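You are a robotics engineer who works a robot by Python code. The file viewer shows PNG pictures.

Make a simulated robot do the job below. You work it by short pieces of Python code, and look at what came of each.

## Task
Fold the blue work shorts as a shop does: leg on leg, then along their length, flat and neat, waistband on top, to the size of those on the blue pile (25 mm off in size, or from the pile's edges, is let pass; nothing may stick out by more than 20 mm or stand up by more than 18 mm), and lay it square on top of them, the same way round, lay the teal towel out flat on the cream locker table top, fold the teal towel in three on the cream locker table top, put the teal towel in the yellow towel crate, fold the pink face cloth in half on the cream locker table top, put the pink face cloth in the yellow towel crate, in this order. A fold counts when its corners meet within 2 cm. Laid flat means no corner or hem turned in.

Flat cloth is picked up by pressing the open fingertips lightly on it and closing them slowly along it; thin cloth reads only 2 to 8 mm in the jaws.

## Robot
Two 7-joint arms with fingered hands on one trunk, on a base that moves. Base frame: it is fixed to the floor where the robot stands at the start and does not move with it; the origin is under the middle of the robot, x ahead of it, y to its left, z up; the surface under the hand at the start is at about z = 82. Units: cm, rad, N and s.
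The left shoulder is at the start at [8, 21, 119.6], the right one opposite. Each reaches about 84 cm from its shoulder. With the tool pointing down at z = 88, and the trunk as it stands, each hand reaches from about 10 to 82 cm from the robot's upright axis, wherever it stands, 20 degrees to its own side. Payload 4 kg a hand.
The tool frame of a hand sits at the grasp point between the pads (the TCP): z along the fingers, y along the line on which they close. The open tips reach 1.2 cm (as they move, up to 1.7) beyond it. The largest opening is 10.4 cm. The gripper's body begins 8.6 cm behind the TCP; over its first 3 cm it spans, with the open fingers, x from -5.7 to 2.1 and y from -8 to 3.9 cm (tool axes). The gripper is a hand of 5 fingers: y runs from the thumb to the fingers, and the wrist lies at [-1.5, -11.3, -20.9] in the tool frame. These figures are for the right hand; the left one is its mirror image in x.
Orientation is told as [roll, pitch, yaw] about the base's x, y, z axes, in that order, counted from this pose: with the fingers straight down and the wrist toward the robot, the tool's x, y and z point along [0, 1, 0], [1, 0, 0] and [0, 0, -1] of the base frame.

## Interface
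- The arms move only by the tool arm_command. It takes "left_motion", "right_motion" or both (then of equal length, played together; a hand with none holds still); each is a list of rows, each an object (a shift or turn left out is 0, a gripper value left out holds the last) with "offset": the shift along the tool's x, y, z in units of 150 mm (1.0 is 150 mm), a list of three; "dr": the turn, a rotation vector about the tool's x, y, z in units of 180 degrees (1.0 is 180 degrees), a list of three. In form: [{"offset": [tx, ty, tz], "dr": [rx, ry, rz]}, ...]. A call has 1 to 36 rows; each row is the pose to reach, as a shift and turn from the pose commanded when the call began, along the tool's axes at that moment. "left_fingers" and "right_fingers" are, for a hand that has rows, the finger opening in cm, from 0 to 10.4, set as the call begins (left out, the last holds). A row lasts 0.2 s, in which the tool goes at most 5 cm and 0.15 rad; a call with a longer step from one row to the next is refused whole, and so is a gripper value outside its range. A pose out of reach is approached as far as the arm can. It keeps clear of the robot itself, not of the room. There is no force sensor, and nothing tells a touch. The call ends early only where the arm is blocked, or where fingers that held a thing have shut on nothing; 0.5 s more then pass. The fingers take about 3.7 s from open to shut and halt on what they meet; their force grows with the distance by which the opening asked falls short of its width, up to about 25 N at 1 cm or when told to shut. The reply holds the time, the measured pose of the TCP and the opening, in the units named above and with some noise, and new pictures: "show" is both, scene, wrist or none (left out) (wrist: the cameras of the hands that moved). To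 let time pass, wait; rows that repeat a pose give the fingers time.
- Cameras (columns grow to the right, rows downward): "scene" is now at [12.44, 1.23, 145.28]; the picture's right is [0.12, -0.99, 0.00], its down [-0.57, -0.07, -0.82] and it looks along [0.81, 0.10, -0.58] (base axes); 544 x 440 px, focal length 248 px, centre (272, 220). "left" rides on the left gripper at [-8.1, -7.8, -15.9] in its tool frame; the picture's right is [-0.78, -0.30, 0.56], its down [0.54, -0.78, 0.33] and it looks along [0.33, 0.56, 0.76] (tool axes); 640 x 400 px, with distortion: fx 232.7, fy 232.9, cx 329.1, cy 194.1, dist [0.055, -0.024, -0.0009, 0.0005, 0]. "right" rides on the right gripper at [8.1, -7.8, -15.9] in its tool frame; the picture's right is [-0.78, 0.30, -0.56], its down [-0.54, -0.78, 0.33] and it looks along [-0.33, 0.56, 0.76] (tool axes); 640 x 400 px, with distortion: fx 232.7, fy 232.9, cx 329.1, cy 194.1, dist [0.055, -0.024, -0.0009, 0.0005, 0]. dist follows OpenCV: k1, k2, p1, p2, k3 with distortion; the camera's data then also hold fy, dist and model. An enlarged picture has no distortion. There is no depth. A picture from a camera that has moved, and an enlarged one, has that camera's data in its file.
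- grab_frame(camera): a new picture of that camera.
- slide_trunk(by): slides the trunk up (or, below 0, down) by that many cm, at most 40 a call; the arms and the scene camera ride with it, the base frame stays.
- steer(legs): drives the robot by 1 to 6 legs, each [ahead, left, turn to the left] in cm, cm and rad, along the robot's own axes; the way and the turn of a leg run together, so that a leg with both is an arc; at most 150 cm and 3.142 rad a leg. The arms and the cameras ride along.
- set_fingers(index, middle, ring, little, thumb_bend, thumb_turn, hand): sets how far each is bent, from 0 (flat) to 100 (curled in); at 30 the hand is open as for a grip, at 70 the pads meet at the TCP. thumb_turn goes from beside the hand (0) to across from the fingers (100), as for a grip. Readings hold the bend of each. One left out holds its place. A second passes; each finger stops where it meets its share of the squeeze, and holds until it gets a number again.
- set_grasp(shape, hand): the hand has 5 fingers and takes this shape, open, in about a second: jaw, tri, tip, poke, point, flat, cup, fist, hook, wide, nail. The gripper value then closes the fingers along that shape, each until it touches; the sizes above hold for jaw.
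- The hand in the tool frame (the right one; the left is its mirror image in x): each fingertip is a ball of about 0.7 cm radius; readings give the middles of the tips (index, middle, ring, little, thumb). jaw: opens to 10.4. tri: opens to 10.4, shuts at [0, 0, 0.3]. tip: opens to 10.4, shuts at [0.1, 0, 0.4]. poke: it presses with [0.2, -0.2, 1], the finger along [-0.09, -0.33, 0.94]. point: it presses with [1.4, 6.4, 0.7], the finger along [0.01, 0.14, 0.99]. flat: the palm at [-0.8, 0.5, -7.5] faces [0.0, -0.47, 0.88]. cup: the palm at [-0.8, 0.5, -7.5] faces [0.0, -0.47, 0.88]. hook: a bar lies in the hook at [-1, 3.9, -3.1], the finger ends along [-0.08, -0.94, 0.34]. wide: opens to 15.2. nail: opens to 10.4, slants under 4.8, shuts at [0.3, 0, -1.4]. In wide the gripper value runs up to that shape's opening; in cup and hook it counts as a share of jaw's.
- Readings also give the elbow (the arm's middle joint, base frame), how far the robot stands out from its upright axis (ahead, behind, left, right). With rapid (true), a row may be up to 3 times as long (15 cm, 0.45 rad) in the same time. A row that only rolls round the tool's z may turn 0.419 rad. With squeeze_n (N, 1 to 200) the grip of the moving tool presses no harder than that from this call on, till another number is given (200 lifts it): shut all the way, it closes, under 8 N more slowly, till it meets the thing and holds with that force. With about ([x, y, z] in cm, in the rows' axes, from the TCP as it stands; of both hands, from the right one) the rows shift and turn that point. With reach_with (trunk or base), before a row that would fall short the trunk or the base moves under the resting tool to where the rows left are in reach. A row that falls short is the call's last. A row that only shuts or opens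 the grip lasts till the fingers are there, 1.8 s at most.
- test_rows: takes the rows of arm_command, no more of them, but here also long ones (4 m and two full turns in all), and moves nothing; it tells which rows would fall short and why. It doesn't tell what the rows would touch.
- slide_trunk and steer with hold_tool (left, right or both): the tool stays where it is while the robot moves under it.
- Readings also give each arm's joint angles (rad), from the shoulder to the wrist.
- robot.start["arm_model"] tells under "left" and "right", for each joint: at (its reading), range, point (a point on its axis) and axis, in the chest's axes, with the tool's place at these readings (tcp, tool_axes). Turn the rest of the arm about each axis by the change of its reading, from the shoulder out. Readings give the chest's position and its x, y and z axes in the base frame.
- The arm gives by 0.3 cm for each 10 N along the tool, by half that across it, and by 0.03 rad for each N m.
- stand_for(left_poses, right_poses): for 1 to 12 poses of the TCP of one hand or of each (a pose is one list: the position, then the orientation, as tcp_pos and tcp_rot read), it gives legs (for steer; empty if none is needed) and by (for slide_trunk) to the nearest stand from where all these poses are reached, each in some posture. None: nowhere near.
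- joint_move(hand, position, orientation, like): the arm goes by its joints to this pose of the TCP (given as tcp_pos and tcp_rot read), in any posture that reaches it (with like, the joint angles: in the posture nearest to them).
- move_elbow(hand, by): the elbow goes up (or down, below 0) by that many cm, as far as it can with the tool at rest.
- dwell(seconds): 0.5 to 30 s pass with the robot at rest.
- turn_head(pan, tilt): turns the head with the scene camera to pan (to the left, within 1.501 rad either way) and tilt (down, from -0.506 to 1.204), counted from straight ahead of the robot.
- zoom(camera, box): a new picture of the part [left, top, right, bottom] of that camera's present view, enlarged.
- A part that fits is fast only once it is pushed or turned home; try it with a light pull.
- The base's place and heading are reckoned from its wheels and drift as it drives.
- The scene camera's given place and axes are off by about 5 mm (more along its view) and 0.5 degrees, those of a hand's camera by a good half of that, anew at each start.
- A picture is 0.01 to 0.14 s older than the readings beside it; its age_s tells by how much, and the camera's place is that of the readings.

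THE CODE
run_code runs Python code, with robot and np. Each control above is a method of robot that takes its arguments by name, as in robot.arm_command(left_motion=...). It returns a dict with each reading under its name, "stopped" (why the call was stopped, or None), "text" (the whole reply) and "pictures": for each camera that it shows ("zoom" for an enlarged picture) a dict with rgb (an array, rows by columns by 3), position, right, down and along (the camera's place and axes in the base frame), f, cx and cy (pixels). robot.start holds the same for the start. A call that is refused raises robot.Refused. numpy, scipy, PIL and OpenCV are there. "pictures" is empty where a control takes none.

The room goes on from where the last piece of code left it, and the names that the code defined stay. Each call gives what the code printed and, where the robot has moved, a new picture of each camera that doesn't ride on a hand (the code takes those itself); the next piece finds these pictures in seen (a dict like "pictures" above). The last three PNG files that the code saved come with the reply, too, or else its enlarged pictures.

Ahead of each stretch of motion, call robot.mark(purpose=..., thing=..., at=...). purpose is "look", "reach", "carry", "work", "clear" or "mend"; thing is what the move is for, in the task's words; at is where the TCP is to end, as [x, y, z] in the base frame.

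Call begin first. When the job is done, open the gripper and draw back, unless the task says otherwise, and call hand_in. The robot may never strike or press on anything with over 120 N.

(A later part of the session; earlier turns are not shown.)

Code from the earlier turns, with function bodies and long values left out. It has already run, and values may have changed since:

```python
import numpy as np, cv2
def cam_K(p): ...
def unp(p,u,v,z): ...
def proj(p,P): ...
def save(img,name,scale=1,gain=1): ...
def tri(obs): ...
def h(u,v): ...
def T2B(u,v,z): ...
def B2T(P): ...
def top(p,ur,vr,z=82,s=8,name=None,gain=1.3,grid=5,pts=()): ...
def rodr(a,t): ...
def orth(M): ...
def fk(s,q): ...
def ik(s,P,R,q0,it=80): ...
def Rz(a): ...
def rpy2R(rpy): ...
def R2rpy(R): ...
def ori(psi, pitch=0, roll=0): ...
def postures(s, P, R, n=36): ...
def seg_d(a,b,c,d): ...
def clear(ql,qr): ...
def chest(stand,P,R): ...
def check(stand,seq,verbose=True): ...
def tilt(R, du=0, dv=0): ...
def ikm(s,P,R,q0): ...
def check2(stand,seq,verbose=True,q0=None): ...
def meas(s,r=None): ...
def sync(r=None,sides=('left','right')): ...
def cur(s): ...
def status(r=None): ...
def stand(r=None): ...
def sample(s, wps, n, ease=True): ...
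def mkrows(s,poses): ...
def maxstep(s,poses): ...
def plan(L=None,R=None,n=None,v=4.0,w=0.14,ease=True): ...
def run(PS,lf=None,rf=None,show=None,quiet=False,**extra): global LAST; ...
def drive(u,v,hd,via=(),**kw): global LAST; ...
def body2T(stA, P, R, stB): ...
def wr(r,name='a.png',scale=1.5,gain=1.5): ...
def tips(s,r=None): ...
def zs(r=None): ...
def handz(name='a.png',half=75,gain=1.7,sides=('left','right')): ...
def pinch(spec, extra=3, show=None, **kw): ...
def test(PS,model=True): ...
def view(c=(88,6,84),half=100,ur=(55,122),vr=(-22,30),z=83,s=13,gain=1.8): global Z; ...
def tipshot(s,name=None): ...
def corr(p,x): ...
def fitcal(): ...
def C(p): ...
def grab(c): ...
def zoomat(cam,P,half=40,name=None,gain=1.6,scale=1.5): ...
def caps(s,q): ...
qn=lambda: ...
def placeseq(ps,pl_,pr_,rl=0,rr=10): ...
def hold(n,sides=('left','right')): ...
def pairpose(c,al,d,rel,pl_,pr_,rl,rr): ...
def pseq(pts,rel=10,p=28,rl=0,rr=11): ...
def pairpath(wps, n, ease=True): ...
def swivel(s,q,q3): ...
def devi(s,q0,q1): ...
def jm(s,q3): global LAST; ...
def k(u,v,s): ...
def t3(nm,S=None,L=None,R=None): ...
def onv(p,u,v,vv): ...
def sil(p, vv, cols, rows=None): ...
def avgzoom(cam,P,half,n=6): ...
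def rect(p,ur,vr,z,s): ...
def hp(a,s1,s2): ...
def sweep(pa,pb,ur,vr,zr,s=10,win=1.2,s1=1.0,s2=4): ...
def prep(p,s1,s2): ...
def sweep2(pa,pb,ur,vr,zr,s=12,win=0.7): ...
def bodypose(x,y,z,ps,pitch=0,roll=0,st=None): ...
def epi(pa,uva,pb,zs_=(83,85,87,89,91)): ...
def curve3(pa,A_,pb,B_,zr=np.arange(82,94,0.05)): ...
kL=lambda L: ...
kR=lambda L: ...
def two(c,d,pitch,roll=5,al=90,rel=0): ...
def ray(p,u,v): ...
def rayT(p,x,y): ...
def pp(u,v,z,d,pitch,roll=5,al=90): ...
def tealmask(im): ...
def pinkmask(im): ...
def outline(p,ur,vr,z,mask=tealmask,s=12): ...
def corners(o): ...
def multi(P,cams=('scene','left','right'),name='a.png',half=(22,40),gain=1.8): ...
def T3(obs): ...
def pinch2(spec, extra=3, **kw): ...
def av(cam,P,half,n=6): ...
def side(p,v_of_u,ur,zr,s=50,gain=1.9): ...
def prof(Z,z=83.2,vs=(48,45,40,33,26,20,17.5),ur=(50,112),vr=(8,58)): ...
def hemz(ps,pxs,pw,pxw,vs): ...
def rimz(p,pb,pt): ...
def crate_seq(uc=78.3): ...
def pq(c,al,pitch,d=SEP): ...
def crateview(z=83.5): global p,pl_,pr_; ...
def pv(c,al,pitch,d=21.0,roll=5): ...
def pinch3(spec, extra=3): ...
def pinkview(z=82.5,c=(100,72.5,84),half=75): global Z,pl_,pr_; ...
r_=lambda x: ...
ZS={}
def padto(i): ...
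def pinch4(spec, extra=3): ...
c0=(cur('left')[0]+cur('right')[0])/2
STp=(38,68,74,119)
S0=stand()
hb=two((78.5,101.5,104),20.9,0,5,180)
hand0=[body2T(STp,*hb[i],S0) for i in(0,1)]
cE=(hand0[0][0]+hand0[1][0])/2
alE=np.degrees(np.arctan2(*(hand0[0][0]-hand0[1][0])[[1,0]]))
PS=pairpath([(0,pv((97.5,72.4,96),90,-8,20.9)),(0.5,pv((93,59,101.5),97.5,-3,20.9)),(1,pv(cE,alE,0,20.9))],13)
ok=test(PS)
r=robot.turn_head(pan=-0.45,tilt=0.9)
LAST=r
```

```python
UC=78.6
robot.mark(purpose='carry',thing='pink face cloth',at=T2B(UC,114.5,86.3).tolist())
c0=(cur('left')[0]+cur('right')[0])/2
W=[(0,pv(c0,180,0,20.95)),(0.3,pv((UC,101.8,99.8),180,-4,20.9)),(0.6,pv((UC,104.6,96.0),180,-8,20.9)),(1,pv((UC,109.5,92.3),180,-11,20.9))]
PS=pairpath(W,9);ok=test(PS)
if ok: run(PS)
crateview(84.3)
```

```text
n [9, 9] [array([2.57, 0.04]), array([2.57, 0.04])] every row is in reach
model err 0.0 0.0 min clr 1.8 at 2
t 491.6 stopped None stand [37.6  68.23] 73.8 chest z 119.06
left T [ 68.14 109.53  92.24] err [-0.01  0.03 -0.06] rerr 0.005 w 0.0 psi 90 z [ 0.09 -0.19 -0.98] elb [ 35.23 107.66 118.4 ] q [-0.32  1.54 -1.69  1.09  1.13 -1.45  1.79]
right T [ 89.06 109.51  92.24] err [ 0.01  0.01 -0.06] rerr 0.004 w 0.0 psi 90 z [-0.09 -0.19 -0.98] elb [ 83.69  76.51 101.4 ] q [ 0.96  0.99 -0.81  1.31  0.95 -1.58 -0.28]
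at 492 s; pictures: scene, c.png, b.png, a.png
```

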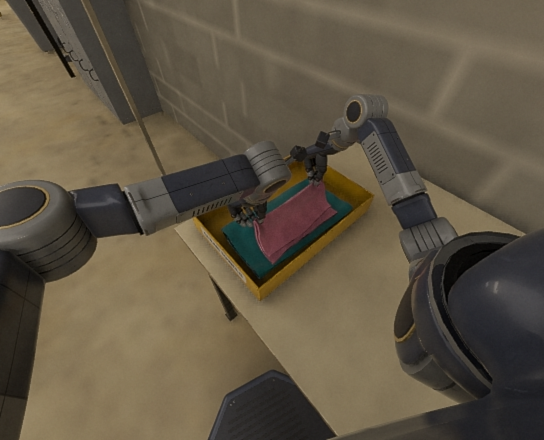

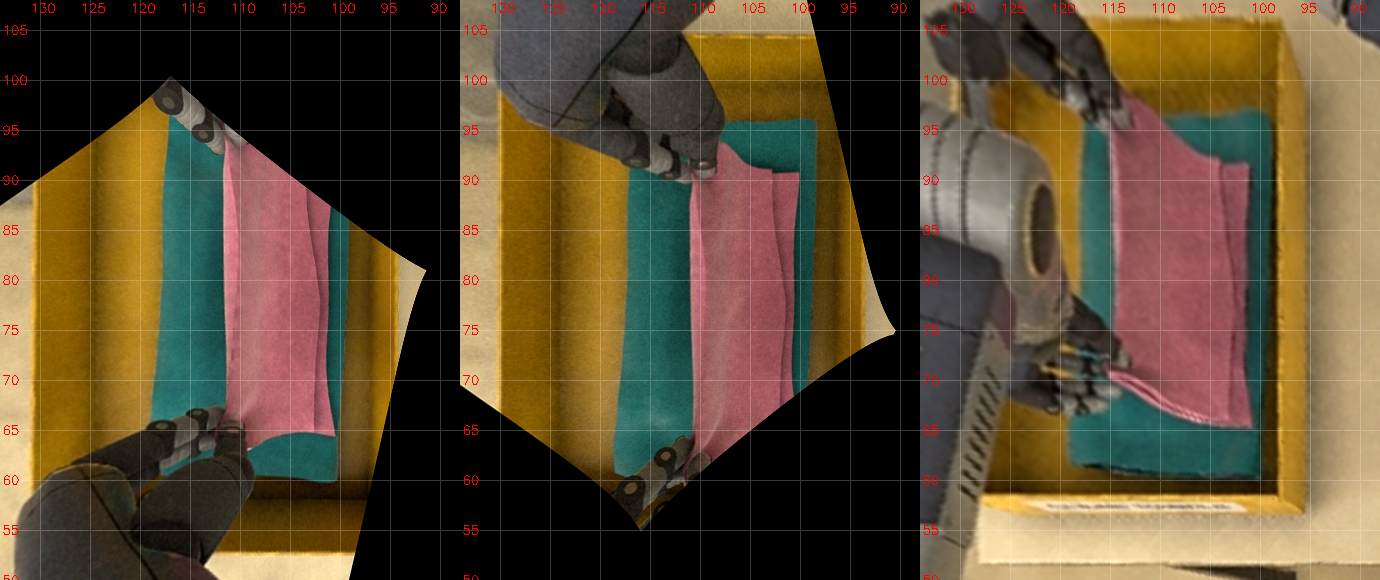

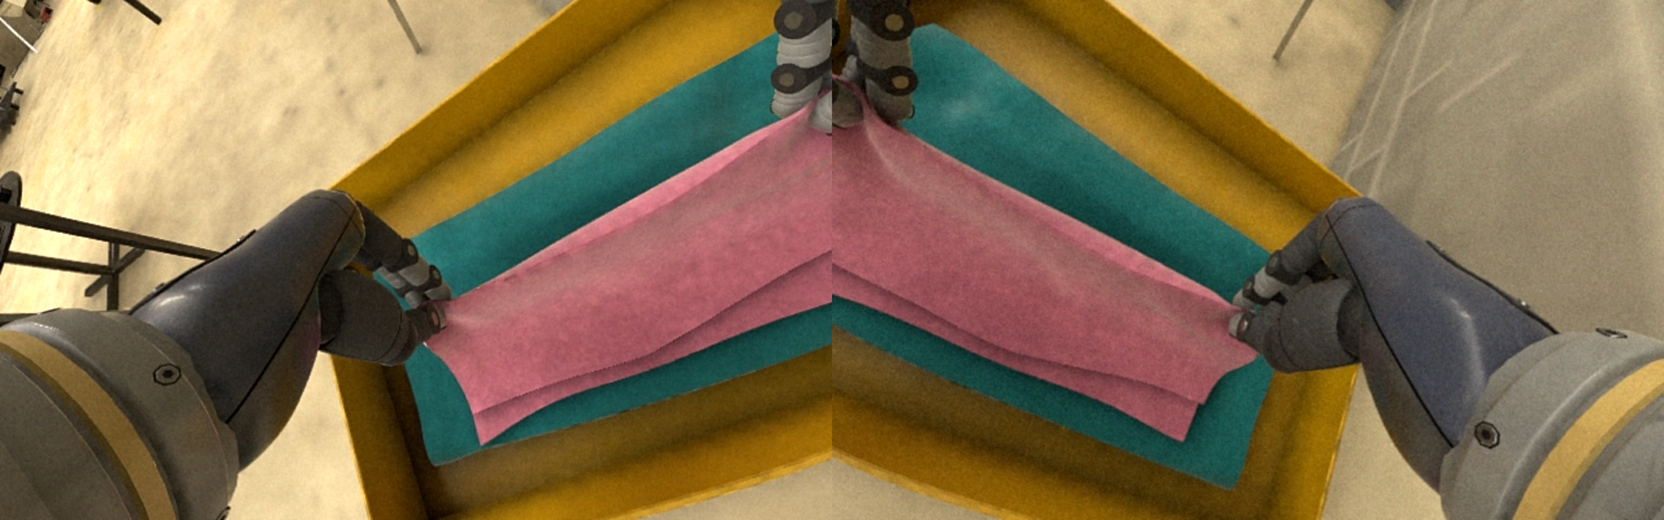

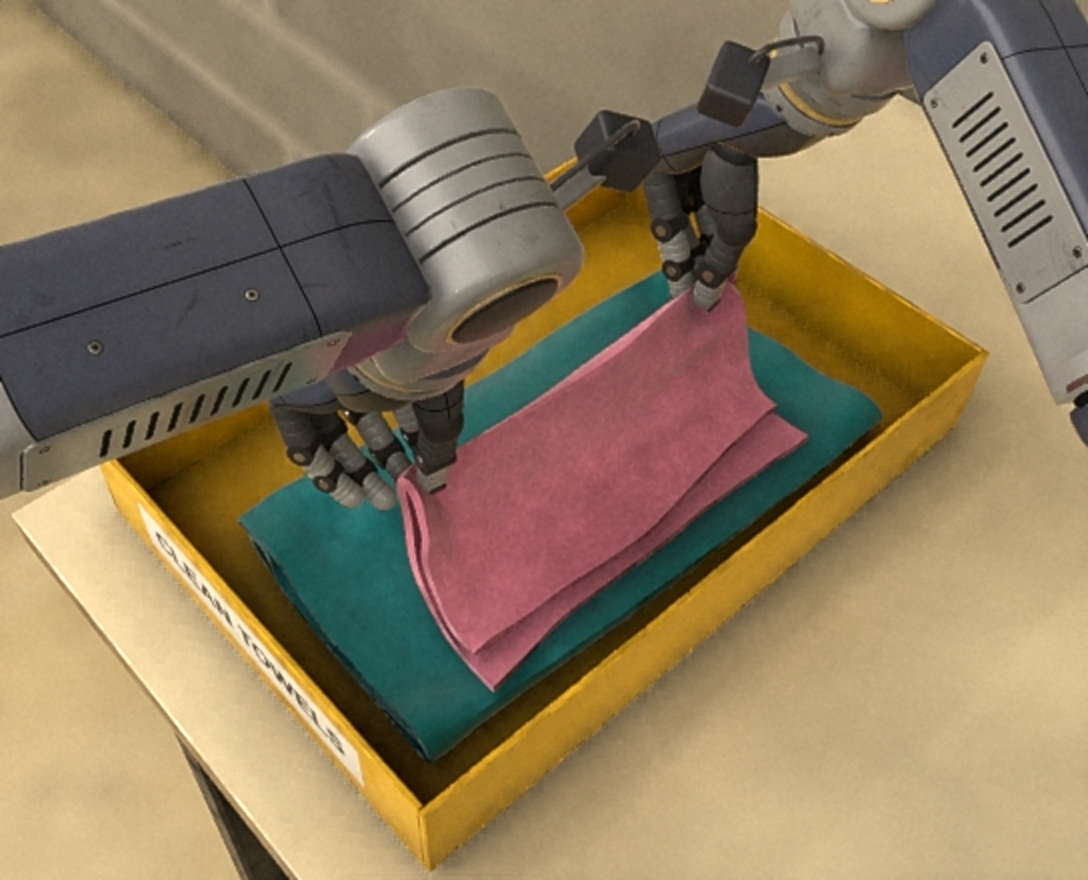

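```python
W=[(0,pv((UC,109.5,92.3),180,-11,20.9)),(0.5,pv((UC,112.4,89.2),180,-15,20.9)),(1,pv((UC,113.8,86.0),180,-20,20.9))]
PS=pairpath(W,6);ok=test(PS)
if ok: run(PS)
print(tips('left'),tips('right'))
crateview(84.5)
z1=av('scene',(66,108,85),30,8);z2=av('scene',(90,107,85),30,8)
save(np.hstack([z1['rgb'],z2['rgb']]),'a.png',1.4,1.8)
```

```text
n [6, 6] [array([1.74, 0.04]), array([1.74, 0.04])] every row is in reach
model err 0.0 0.0 min clr 1.8 at 1
t 494.1 stopped None stand [37.6  68.23] 73.8 chest z 119.06
left T [ 68.1  113.93  86.01] err [-0.05  0.13  0.01] rerr 0.005 w 0.0 psi 90 z [ 0.09 -0.34 -0.94] elb [ 34.88 107.43 114.1 ] q [-0.31  1.4  -1.63  0.81  1.18 -1.3   1.52]
right T [ 89.04 113.84  85.98] err [-0.01  0.04 -0.02] rerr 0.006 w 0.0 psi 90 z [-0.08 -0.34 -0.94] elb [ 82.78  82.02 103.2 ] q [ 0.74  1.06 -0.85  0.93  0.89 -1.48 -0.31]
[[ 68.94 114.23  85.43]
 [ 67.31 114.22  85.15]
 [ 65.25 113.72  85.76]
 [ 63.76 114.4   86.82]
 [ 68.03 113.16  86.06]] [[ 88.31 114.06  85.47]
 [ 90.13 113.82  85.53]
 [ 91.8  113.78  85.82]
 [ 93.4  114.29  86.72]
 [ 88.84 112.8   85.91]]
at 494 s; pictures: scene, c.png, b.png, a.png
```

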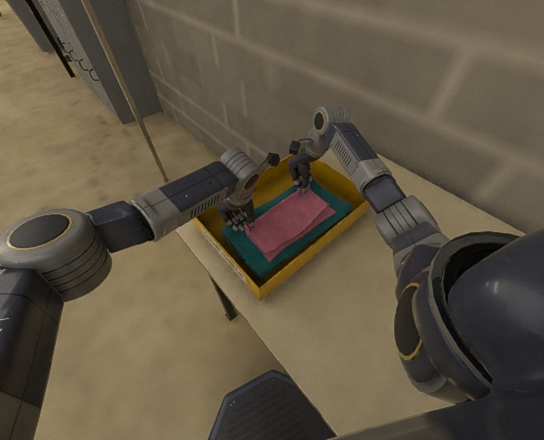

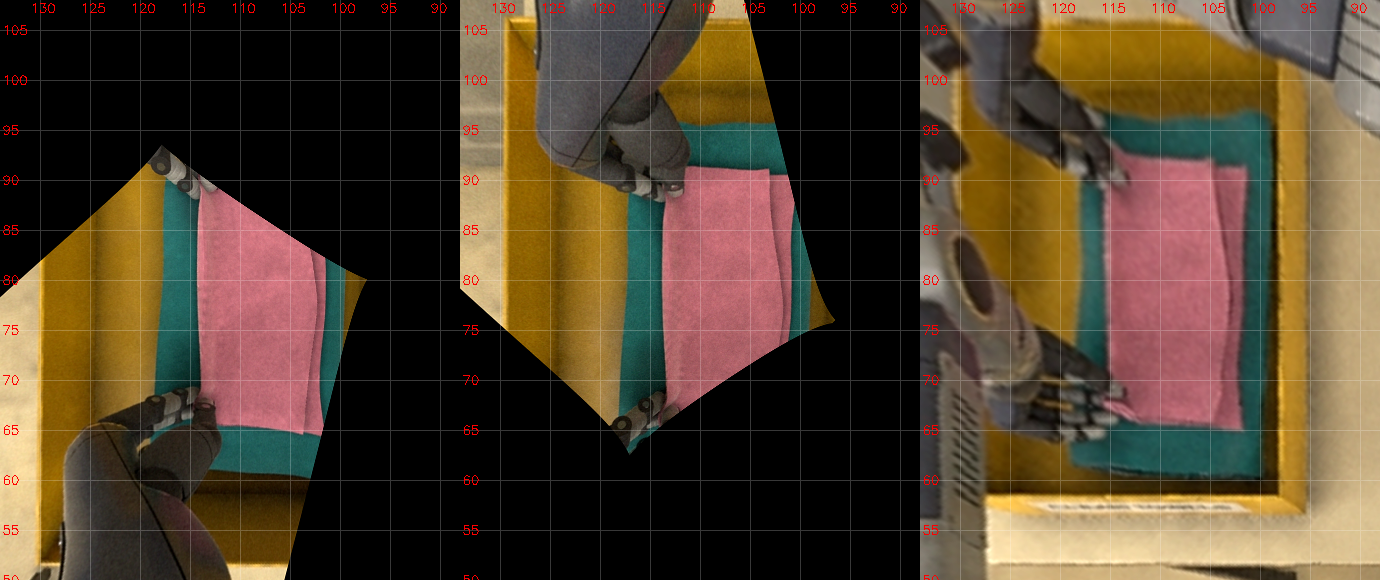

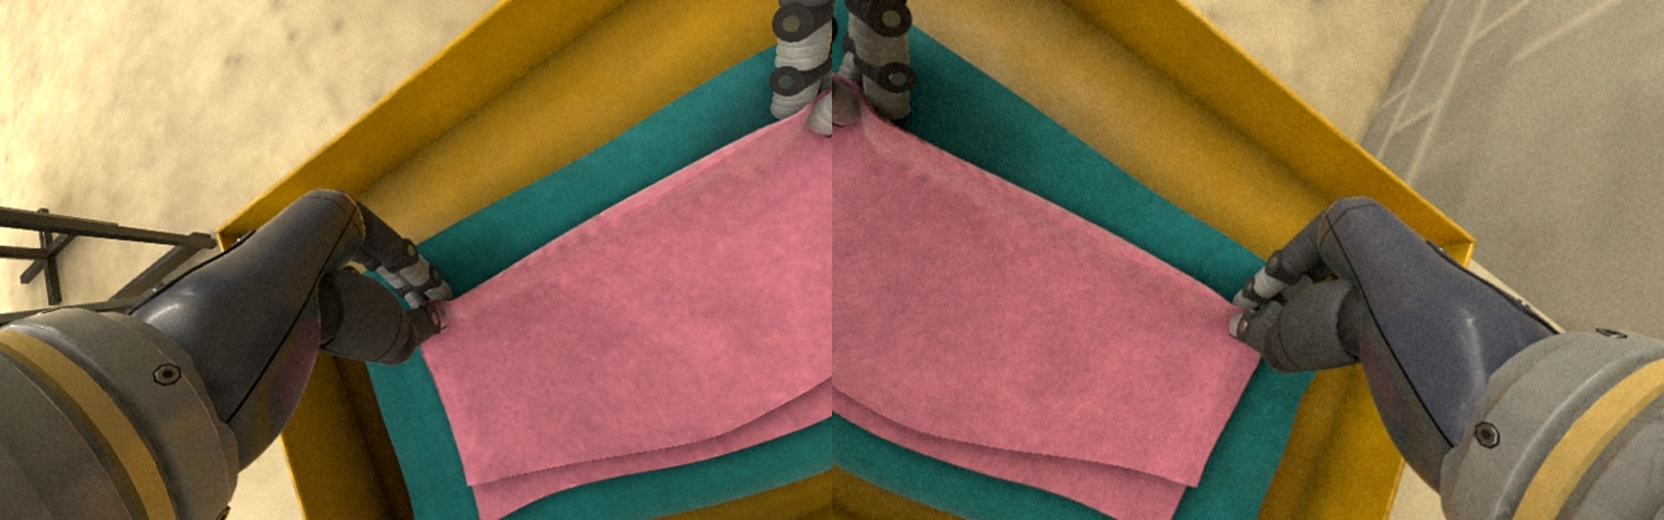

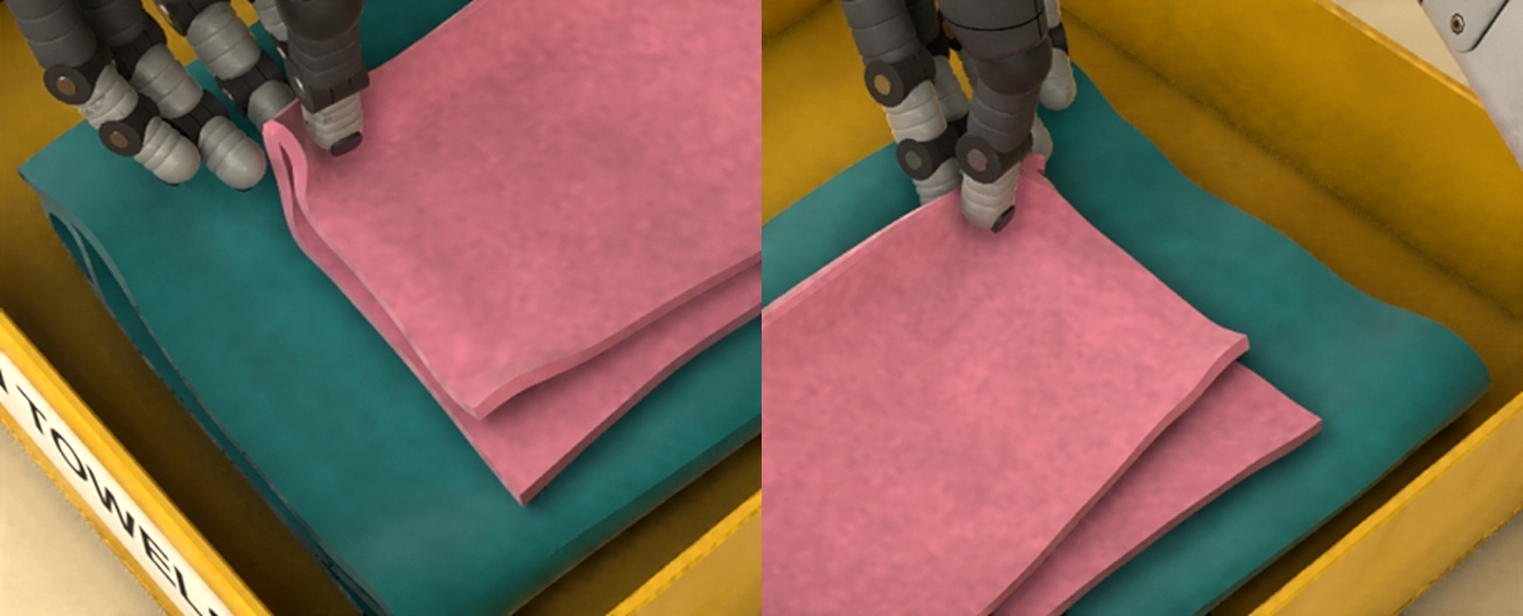

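```python
robot.mark(purpose='clear',thing='pink face cloth',at=T2B(UC,113.6,86.0).tolist())
W=[(0,pv((UC,113.8,86.0),180,-20,20.9)),(0.25,pv((UC,113.8,86.0),180,-17,20.9)),(1,pv((UC,113.6,86.0),180,2,20.9))]
PS=pairpath(W,9,ease=False);ok=test(PS)
if ok: run(PS,lf=4,rf=4)
print(tips('left'),tips('right'))
crateview(84.5)
z1=av('scene',(66,108,85),30,8);z2=av('scene',(90,107,85),30,8)
save(np.hstack([z1['rgb'],z2['rgb']]),'a.png',1.4,1.8)
```

```text
n [9, 9] [array([0.05, 0.07]), array([0.05, 0.07])] every row is in reach
model err 0.0 0.0 min clr 1.8 at 2
t 496.5 stopped None stand [37.6  68.23] 73.8 chest z 119.08
left T [ 68.11 113.72  86.05] err [-0.04  0.12  0.05] rerr 0.003 w 3.96 psi 90 z [ 0.09  0.04 -1.  ] elb [ 36.45 106.6  115.7 ] q [-0.37  1.44 -1.86  1.02  0.89 -1.34  1.92]
right T [ 89.07 113.65  86.04] err [0.02 0.05 0.04] rerr 0.004 w 4.03 psi 90 z [-0.08  0.03 -1.  ] elb [80.42 75.24 97.3 ] q [ 0.97  0.81 -0.81  1.25  0.94 -1.24 -0.44]
[[ 68.73 116.5   85.76]
 [ 67.05 116.45  85.62]
 [ 65.48 116.49  85.93]
 [ 63.82 116.72  87.08]
 [ 68.04 110.93  85.68]] [[ 88.46 116.28  85.78]
 [ 90.1  116.36  85.64]
 [ 91.79 116.43  85.9 ]
 [ 93.44 116.62  87.  ]
 [ 89.04 110.87  85.71]]
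at 497 s; pictures: scene, c.png, b.png, a.png
```

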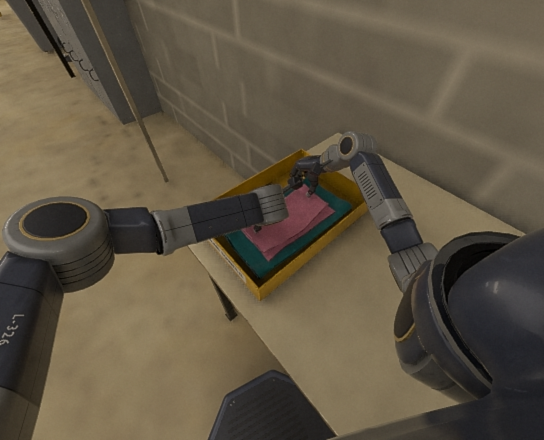

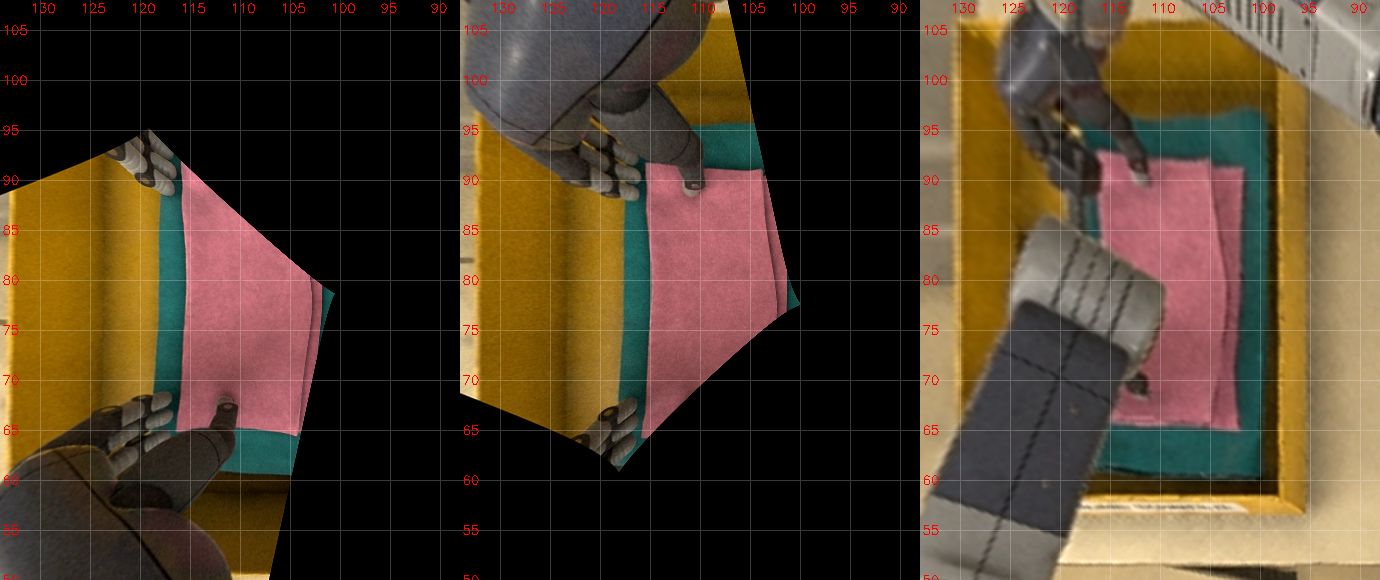

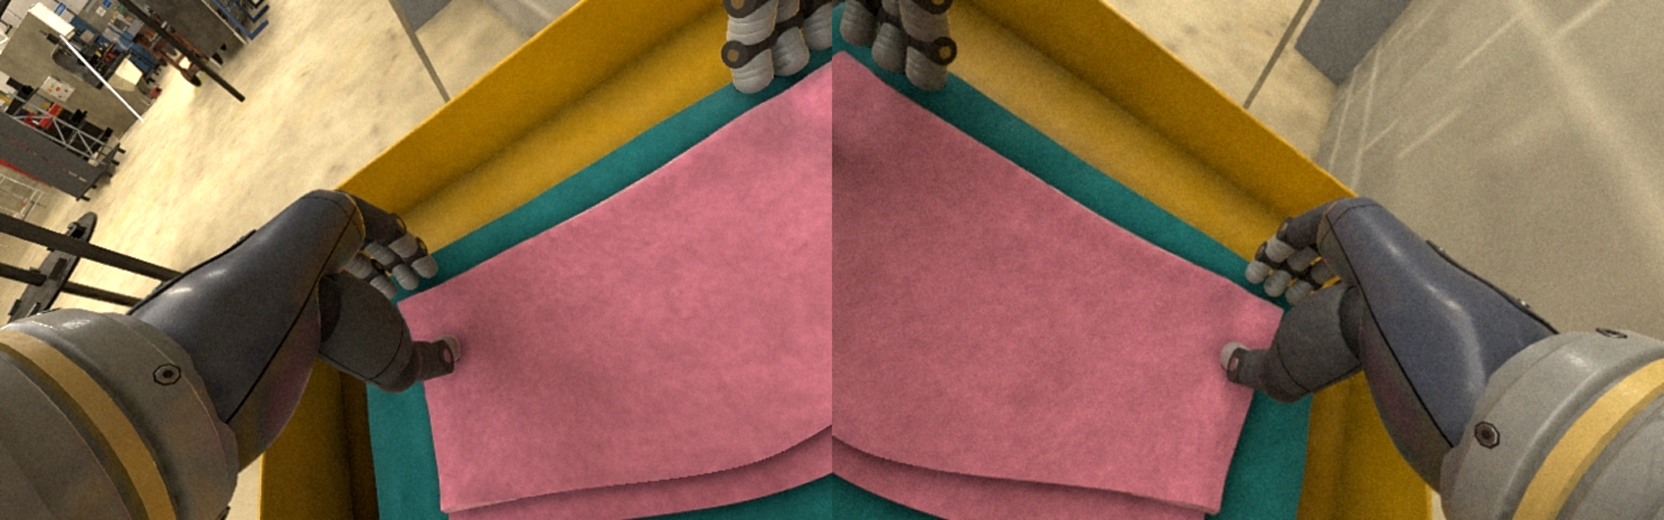

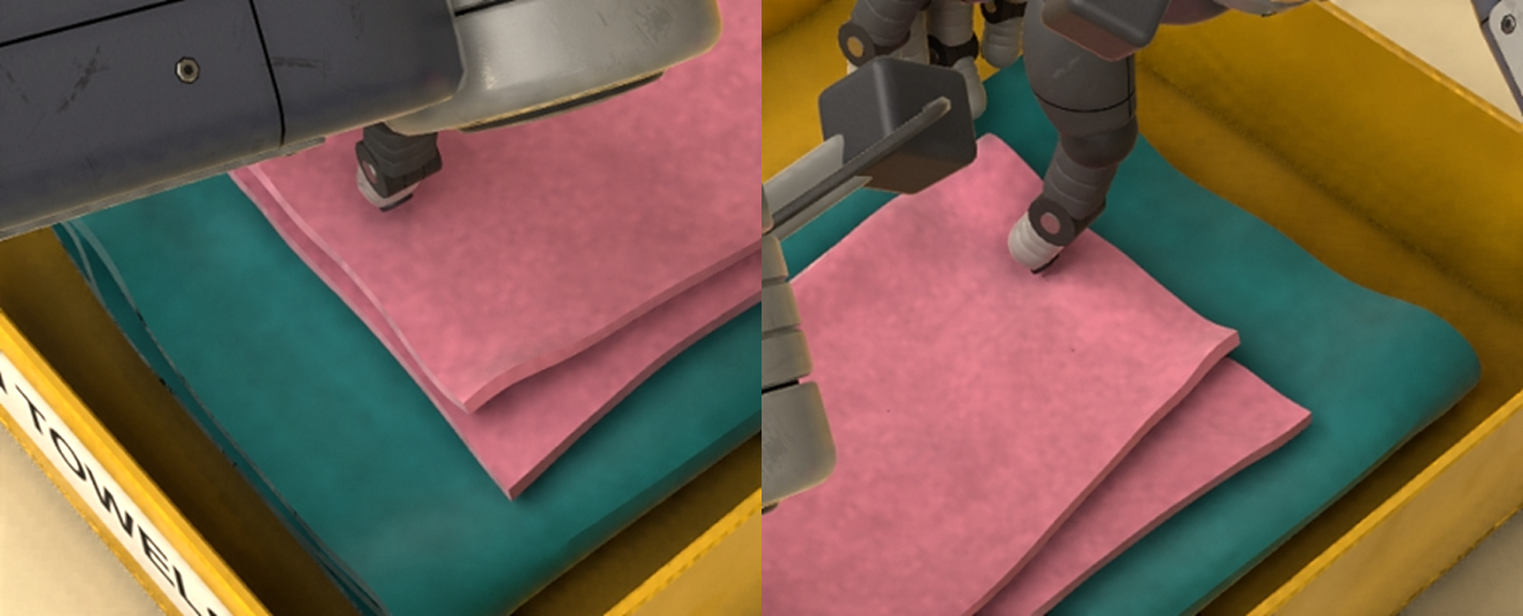

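```python
def cornerz(PL,PR,hs=12,hh=25,name='a.png'):
    global ZS
    ZS={'sl':av('scene',PL,hs,10),'sr':av('scene',PR,hs,10),'l':av('left',PL,hh,6),'r':av('right',PR,hh,6)}
    save(np.vstack([np.hstack([padto(ZS['sl']['rgb']),padto(ZS['sr']['rgb'])]),np.hstack([padto(ZS['l']['rgb']),padto(ZS['r']['rgb'])])]),name,1,1.7)
cornerz((65,104.5,84.8),(91,104.3,84.8),14,30)
```

```text
at 497 s; pictures: a.png
```

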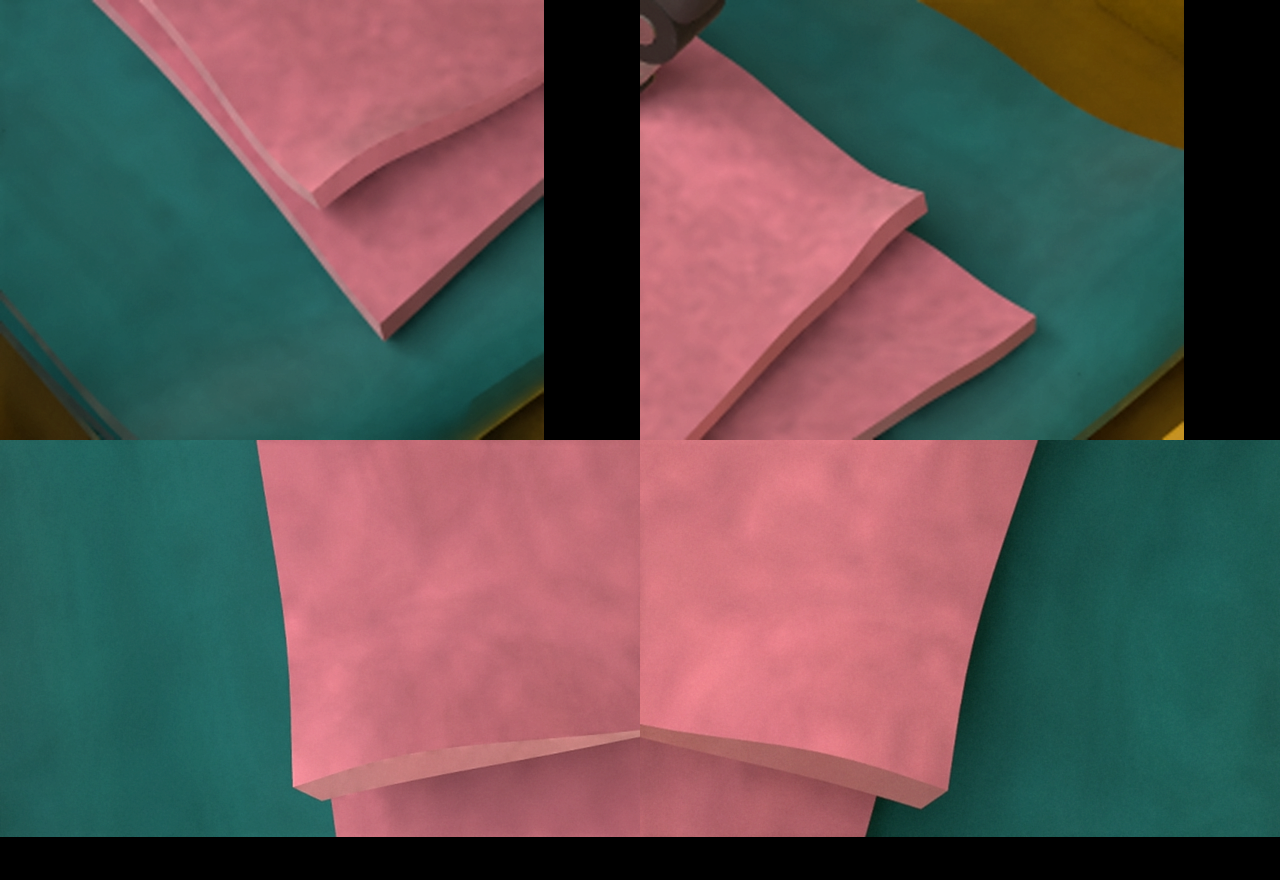

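```python
print(T3([(ZS['sl'],316,191),(ZS['l'],294,346)]),T3([(ZS['sr'],283,193),(ZS['r'],308,351)]))
for z in(84.0,84.4):print(z,B2T(unp(ZS['sl'],384,330,z)),B2T(unp(ZS['sr'],395,324,z)))
```

```text
(array([ 65.32, 104.24,  85.88]), [[-10.4, -4.4], [14.9, 17.4]]) (array([ 90.15, 103.99,  86.7 ]), [[-4.8, 1.9], [7.2, 9.5]])
84.0 [ 65.2  102.14  84.  ] [ 91.5  101.55  84.  ]
84.4 [ 65.05 101.97  84.4 ] [ 91.17 101.39  84.4 ]
at 497 s; pictures: none, as the robot has not moved
```

```python
robot.mark(purpose='mend',thing='pink face cloth',at=T2B(UC,111.8,86).tolist())
def thumbpose(side_,T,psi,pitch,roll):
    R=ori(psi,pitch,roll);return np.array(T,float)-R@np.array(LAST[side_+'_fingertips'][4]),R
tL=tips('left')[4];tR=tips('right')[4]
PS=plan(L=[(0.4,*thumbpose('left',(tL[0],tL[1]-0.1,85.3),90,8,-5)),(1,*thumbpose('left',(tL[0],tL[1]-1.5,85.3),90,8,-5))],
        R=[(0.4,*thumbpose('right',(tR[0],tR[1]-0.1,85.35),90,8,5)),(1,*thumbpose('right',(tR[0],tR[1]-2.0,85.35),90,8,5))],n=6,ease=False)
run(PS)
print(tips('left')[4],tips('right')[4])
crateview(85)
z1=av('scene',(66,108,85),30,8);z2=av('scene',(90,107,85),30,8)
save(np.hstack([z1['rgb'],z2['rgb']]),'a.png',1.4,1.8)
```

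```text
t 498.2 stopped None stand [37.6  68.23] 73.8 chest z 119.08
left T [ 68.06 112.21  85.97] err [-0.05  0.05  0.02] rerr 0.004 w 3.82 psi 90 z [ 0.09  0.14 -0.99] elb [ 37.45 105.9  115.5 ] q [-0.41  1.43 -1.89  1.08  0.8  -1.41  2.03]
right T [ 89.04 111.72  85.99] err [-0.02  0.12  0.01] rerr 0.002 w 3.98 psi 90 z [-0.09  0.14 -0.99] elb [78.17 72.63 95.1 ] q [ 1.07  0.69 -0.79  1.36  0.96 -1.21 -0.54]
[ 68.   109.48  85.33] [ 88.98 109.1   85.38]
at 498 s; pictures: scene, c.png, b.png, a.png
```

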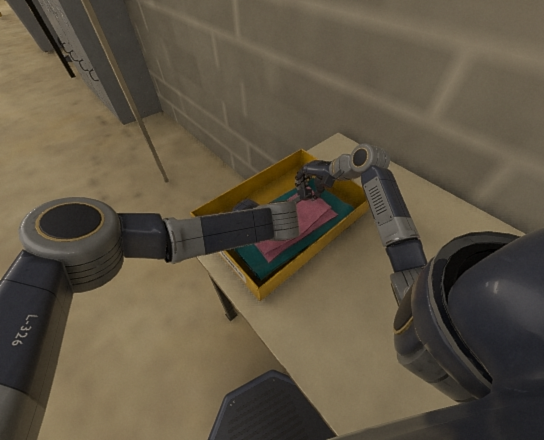

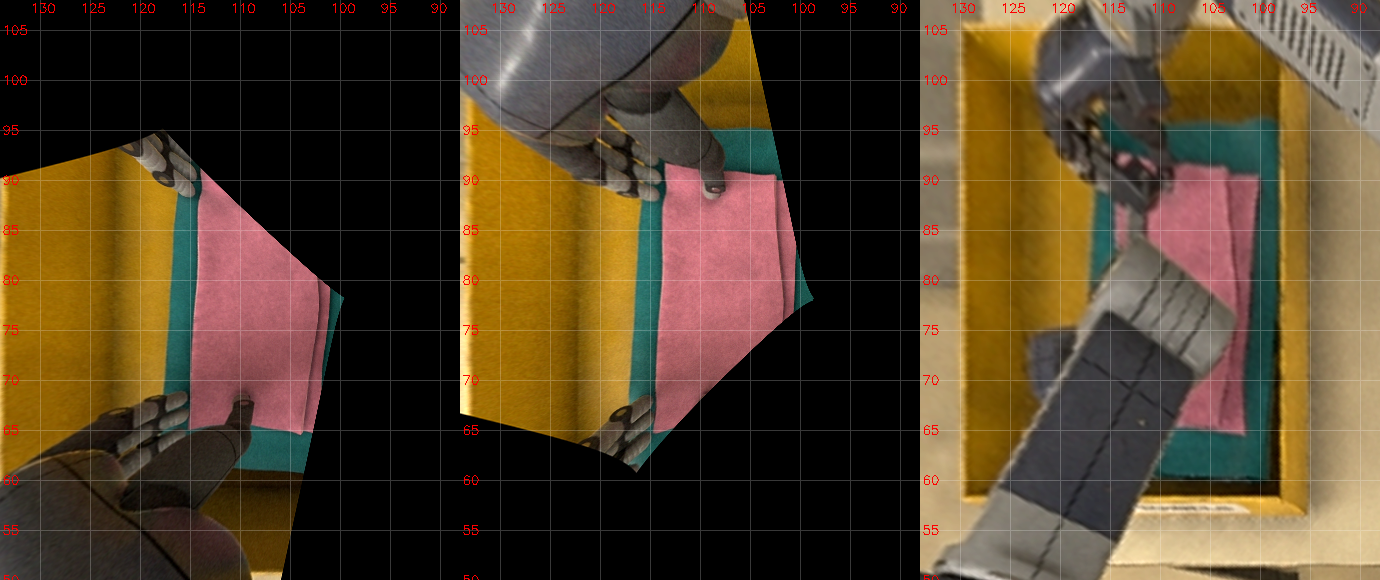

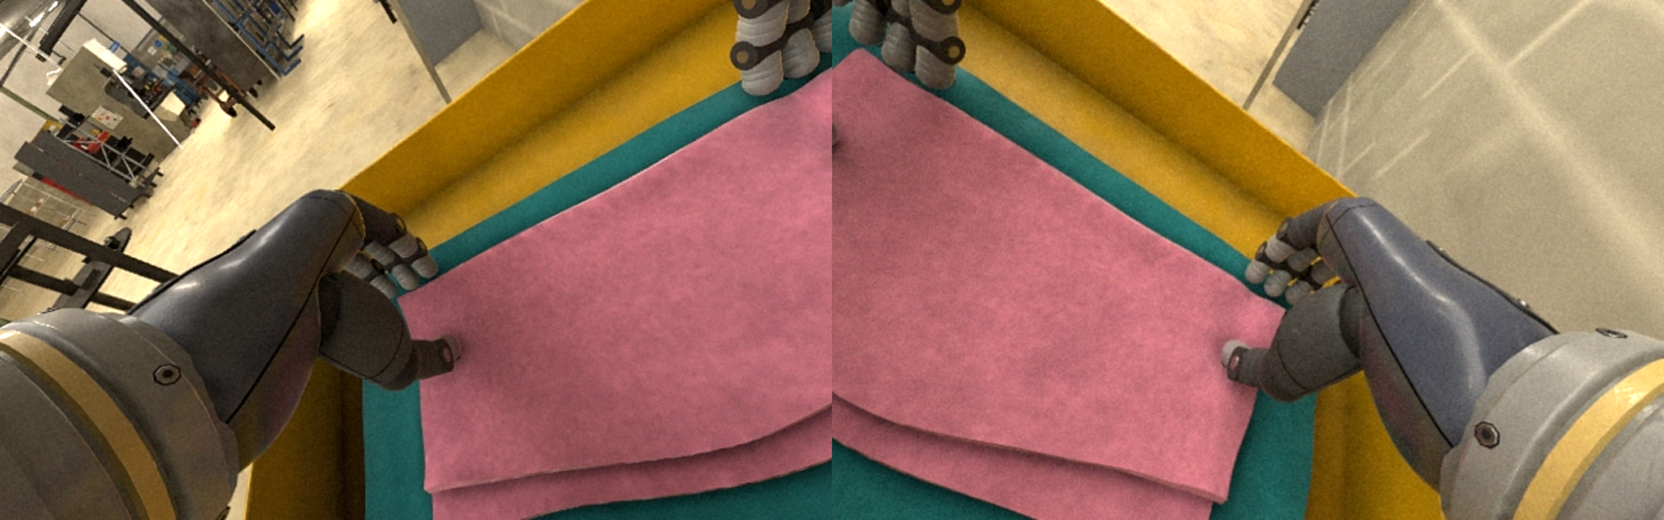

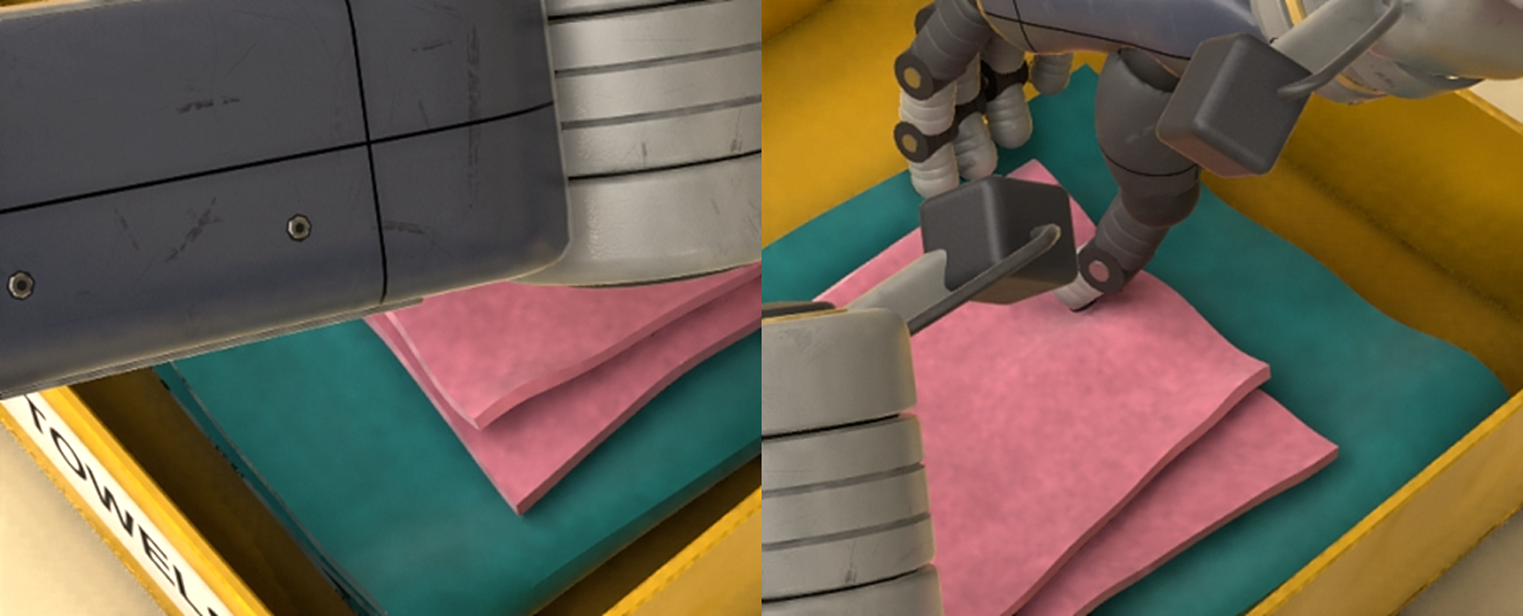

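```python
robot.mark(purpose='mend',thing='pink face cloth',at=T2B(UC,104,86).tolist())
PL,RL=cur('left');PR,RR=cur('right')
PS=plan(L=[(0.35,PL+[0,-0.2,2.2],None),(1,(67.8,105.5,90),ori(90,-6,-5))],R=[(0.35,PR+[0,-0.2,2.2],None),(1,(88.7,104.8,90),ori(90,-6,5))],n=7)
ok=test(PS)
if ok: run(PS,lf=3,rf=3)
crateview(85)
cornerz((65.5,102.8,85),(90.5,101.7,85.3),14,32,'b.png')
```

```text
n [7, 7] [array([2.04, 0.07]), array([2.08, 0.07])] every row is in reach
model err 0.0 0.0 min clr 1.9 at 5
STOPPED stopped in row 4 (left hand): the held thing left the tool; the commanded pose is now the measured one time: 499.2
left_tcp_pos: [101.47, 82.18, 88.69]
left_tcp_rot: [-0.087, -0.094, 1.229]
left_grip_width: 2.85
left_shape: jaw
left_bend: [59.0, 58.0, 59.0, 59.0, 59.0, 100.0]
left_fingertips: [[-0.55, 2.18, 0.39], [1.08, 2.23, 0.4], [2.68, 2.28, -0.02], [4.3, 2.38, -1.2], [-0.03, -2.24, 0.31]]
left_joint angles: [-0.387, 1.484, -1.857, 1.126, 0.866, -1.436, 1.993]
left_elbow: [70.5, 87.9, 117.2]
right_tcp_pos: [121.06, 74.58, 88.69]
right_tcp_rot: [0.087, -0.092, 1.225]
right_grip_width: 3.01
rig
t 499.2 stopped stopped in row 4 (left hand): the held thing left the tool; the commanded pose is now the measured one stand [37.6  68.23] 73.8 chest z 119.23
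left T [ 68.02 111.46  88.69] err [ 0.22  5.96 -1.31] rerr 0.199 w 2.85 psi 90 z [ 0.09  0.09 -0.99] elb [ 36.93 106.46 117.2 ] q [-0.39  1.48 -1.86  1.13  0.87 -1.44  1.99]
right T [ 89.03 110.87  88.69] err [ 0.33  6.07 -1.31] rerr 0.197 w 3.01 psi 90 z [-0.09  0.09 -0.99] elb [79.42 72.97 96.3 ] q [ 1.07  0.75 -0.78  1.4   0.95 -1.31 -0.46]
at 499 s; pictures: scene, c.png, a.png, b.png
```

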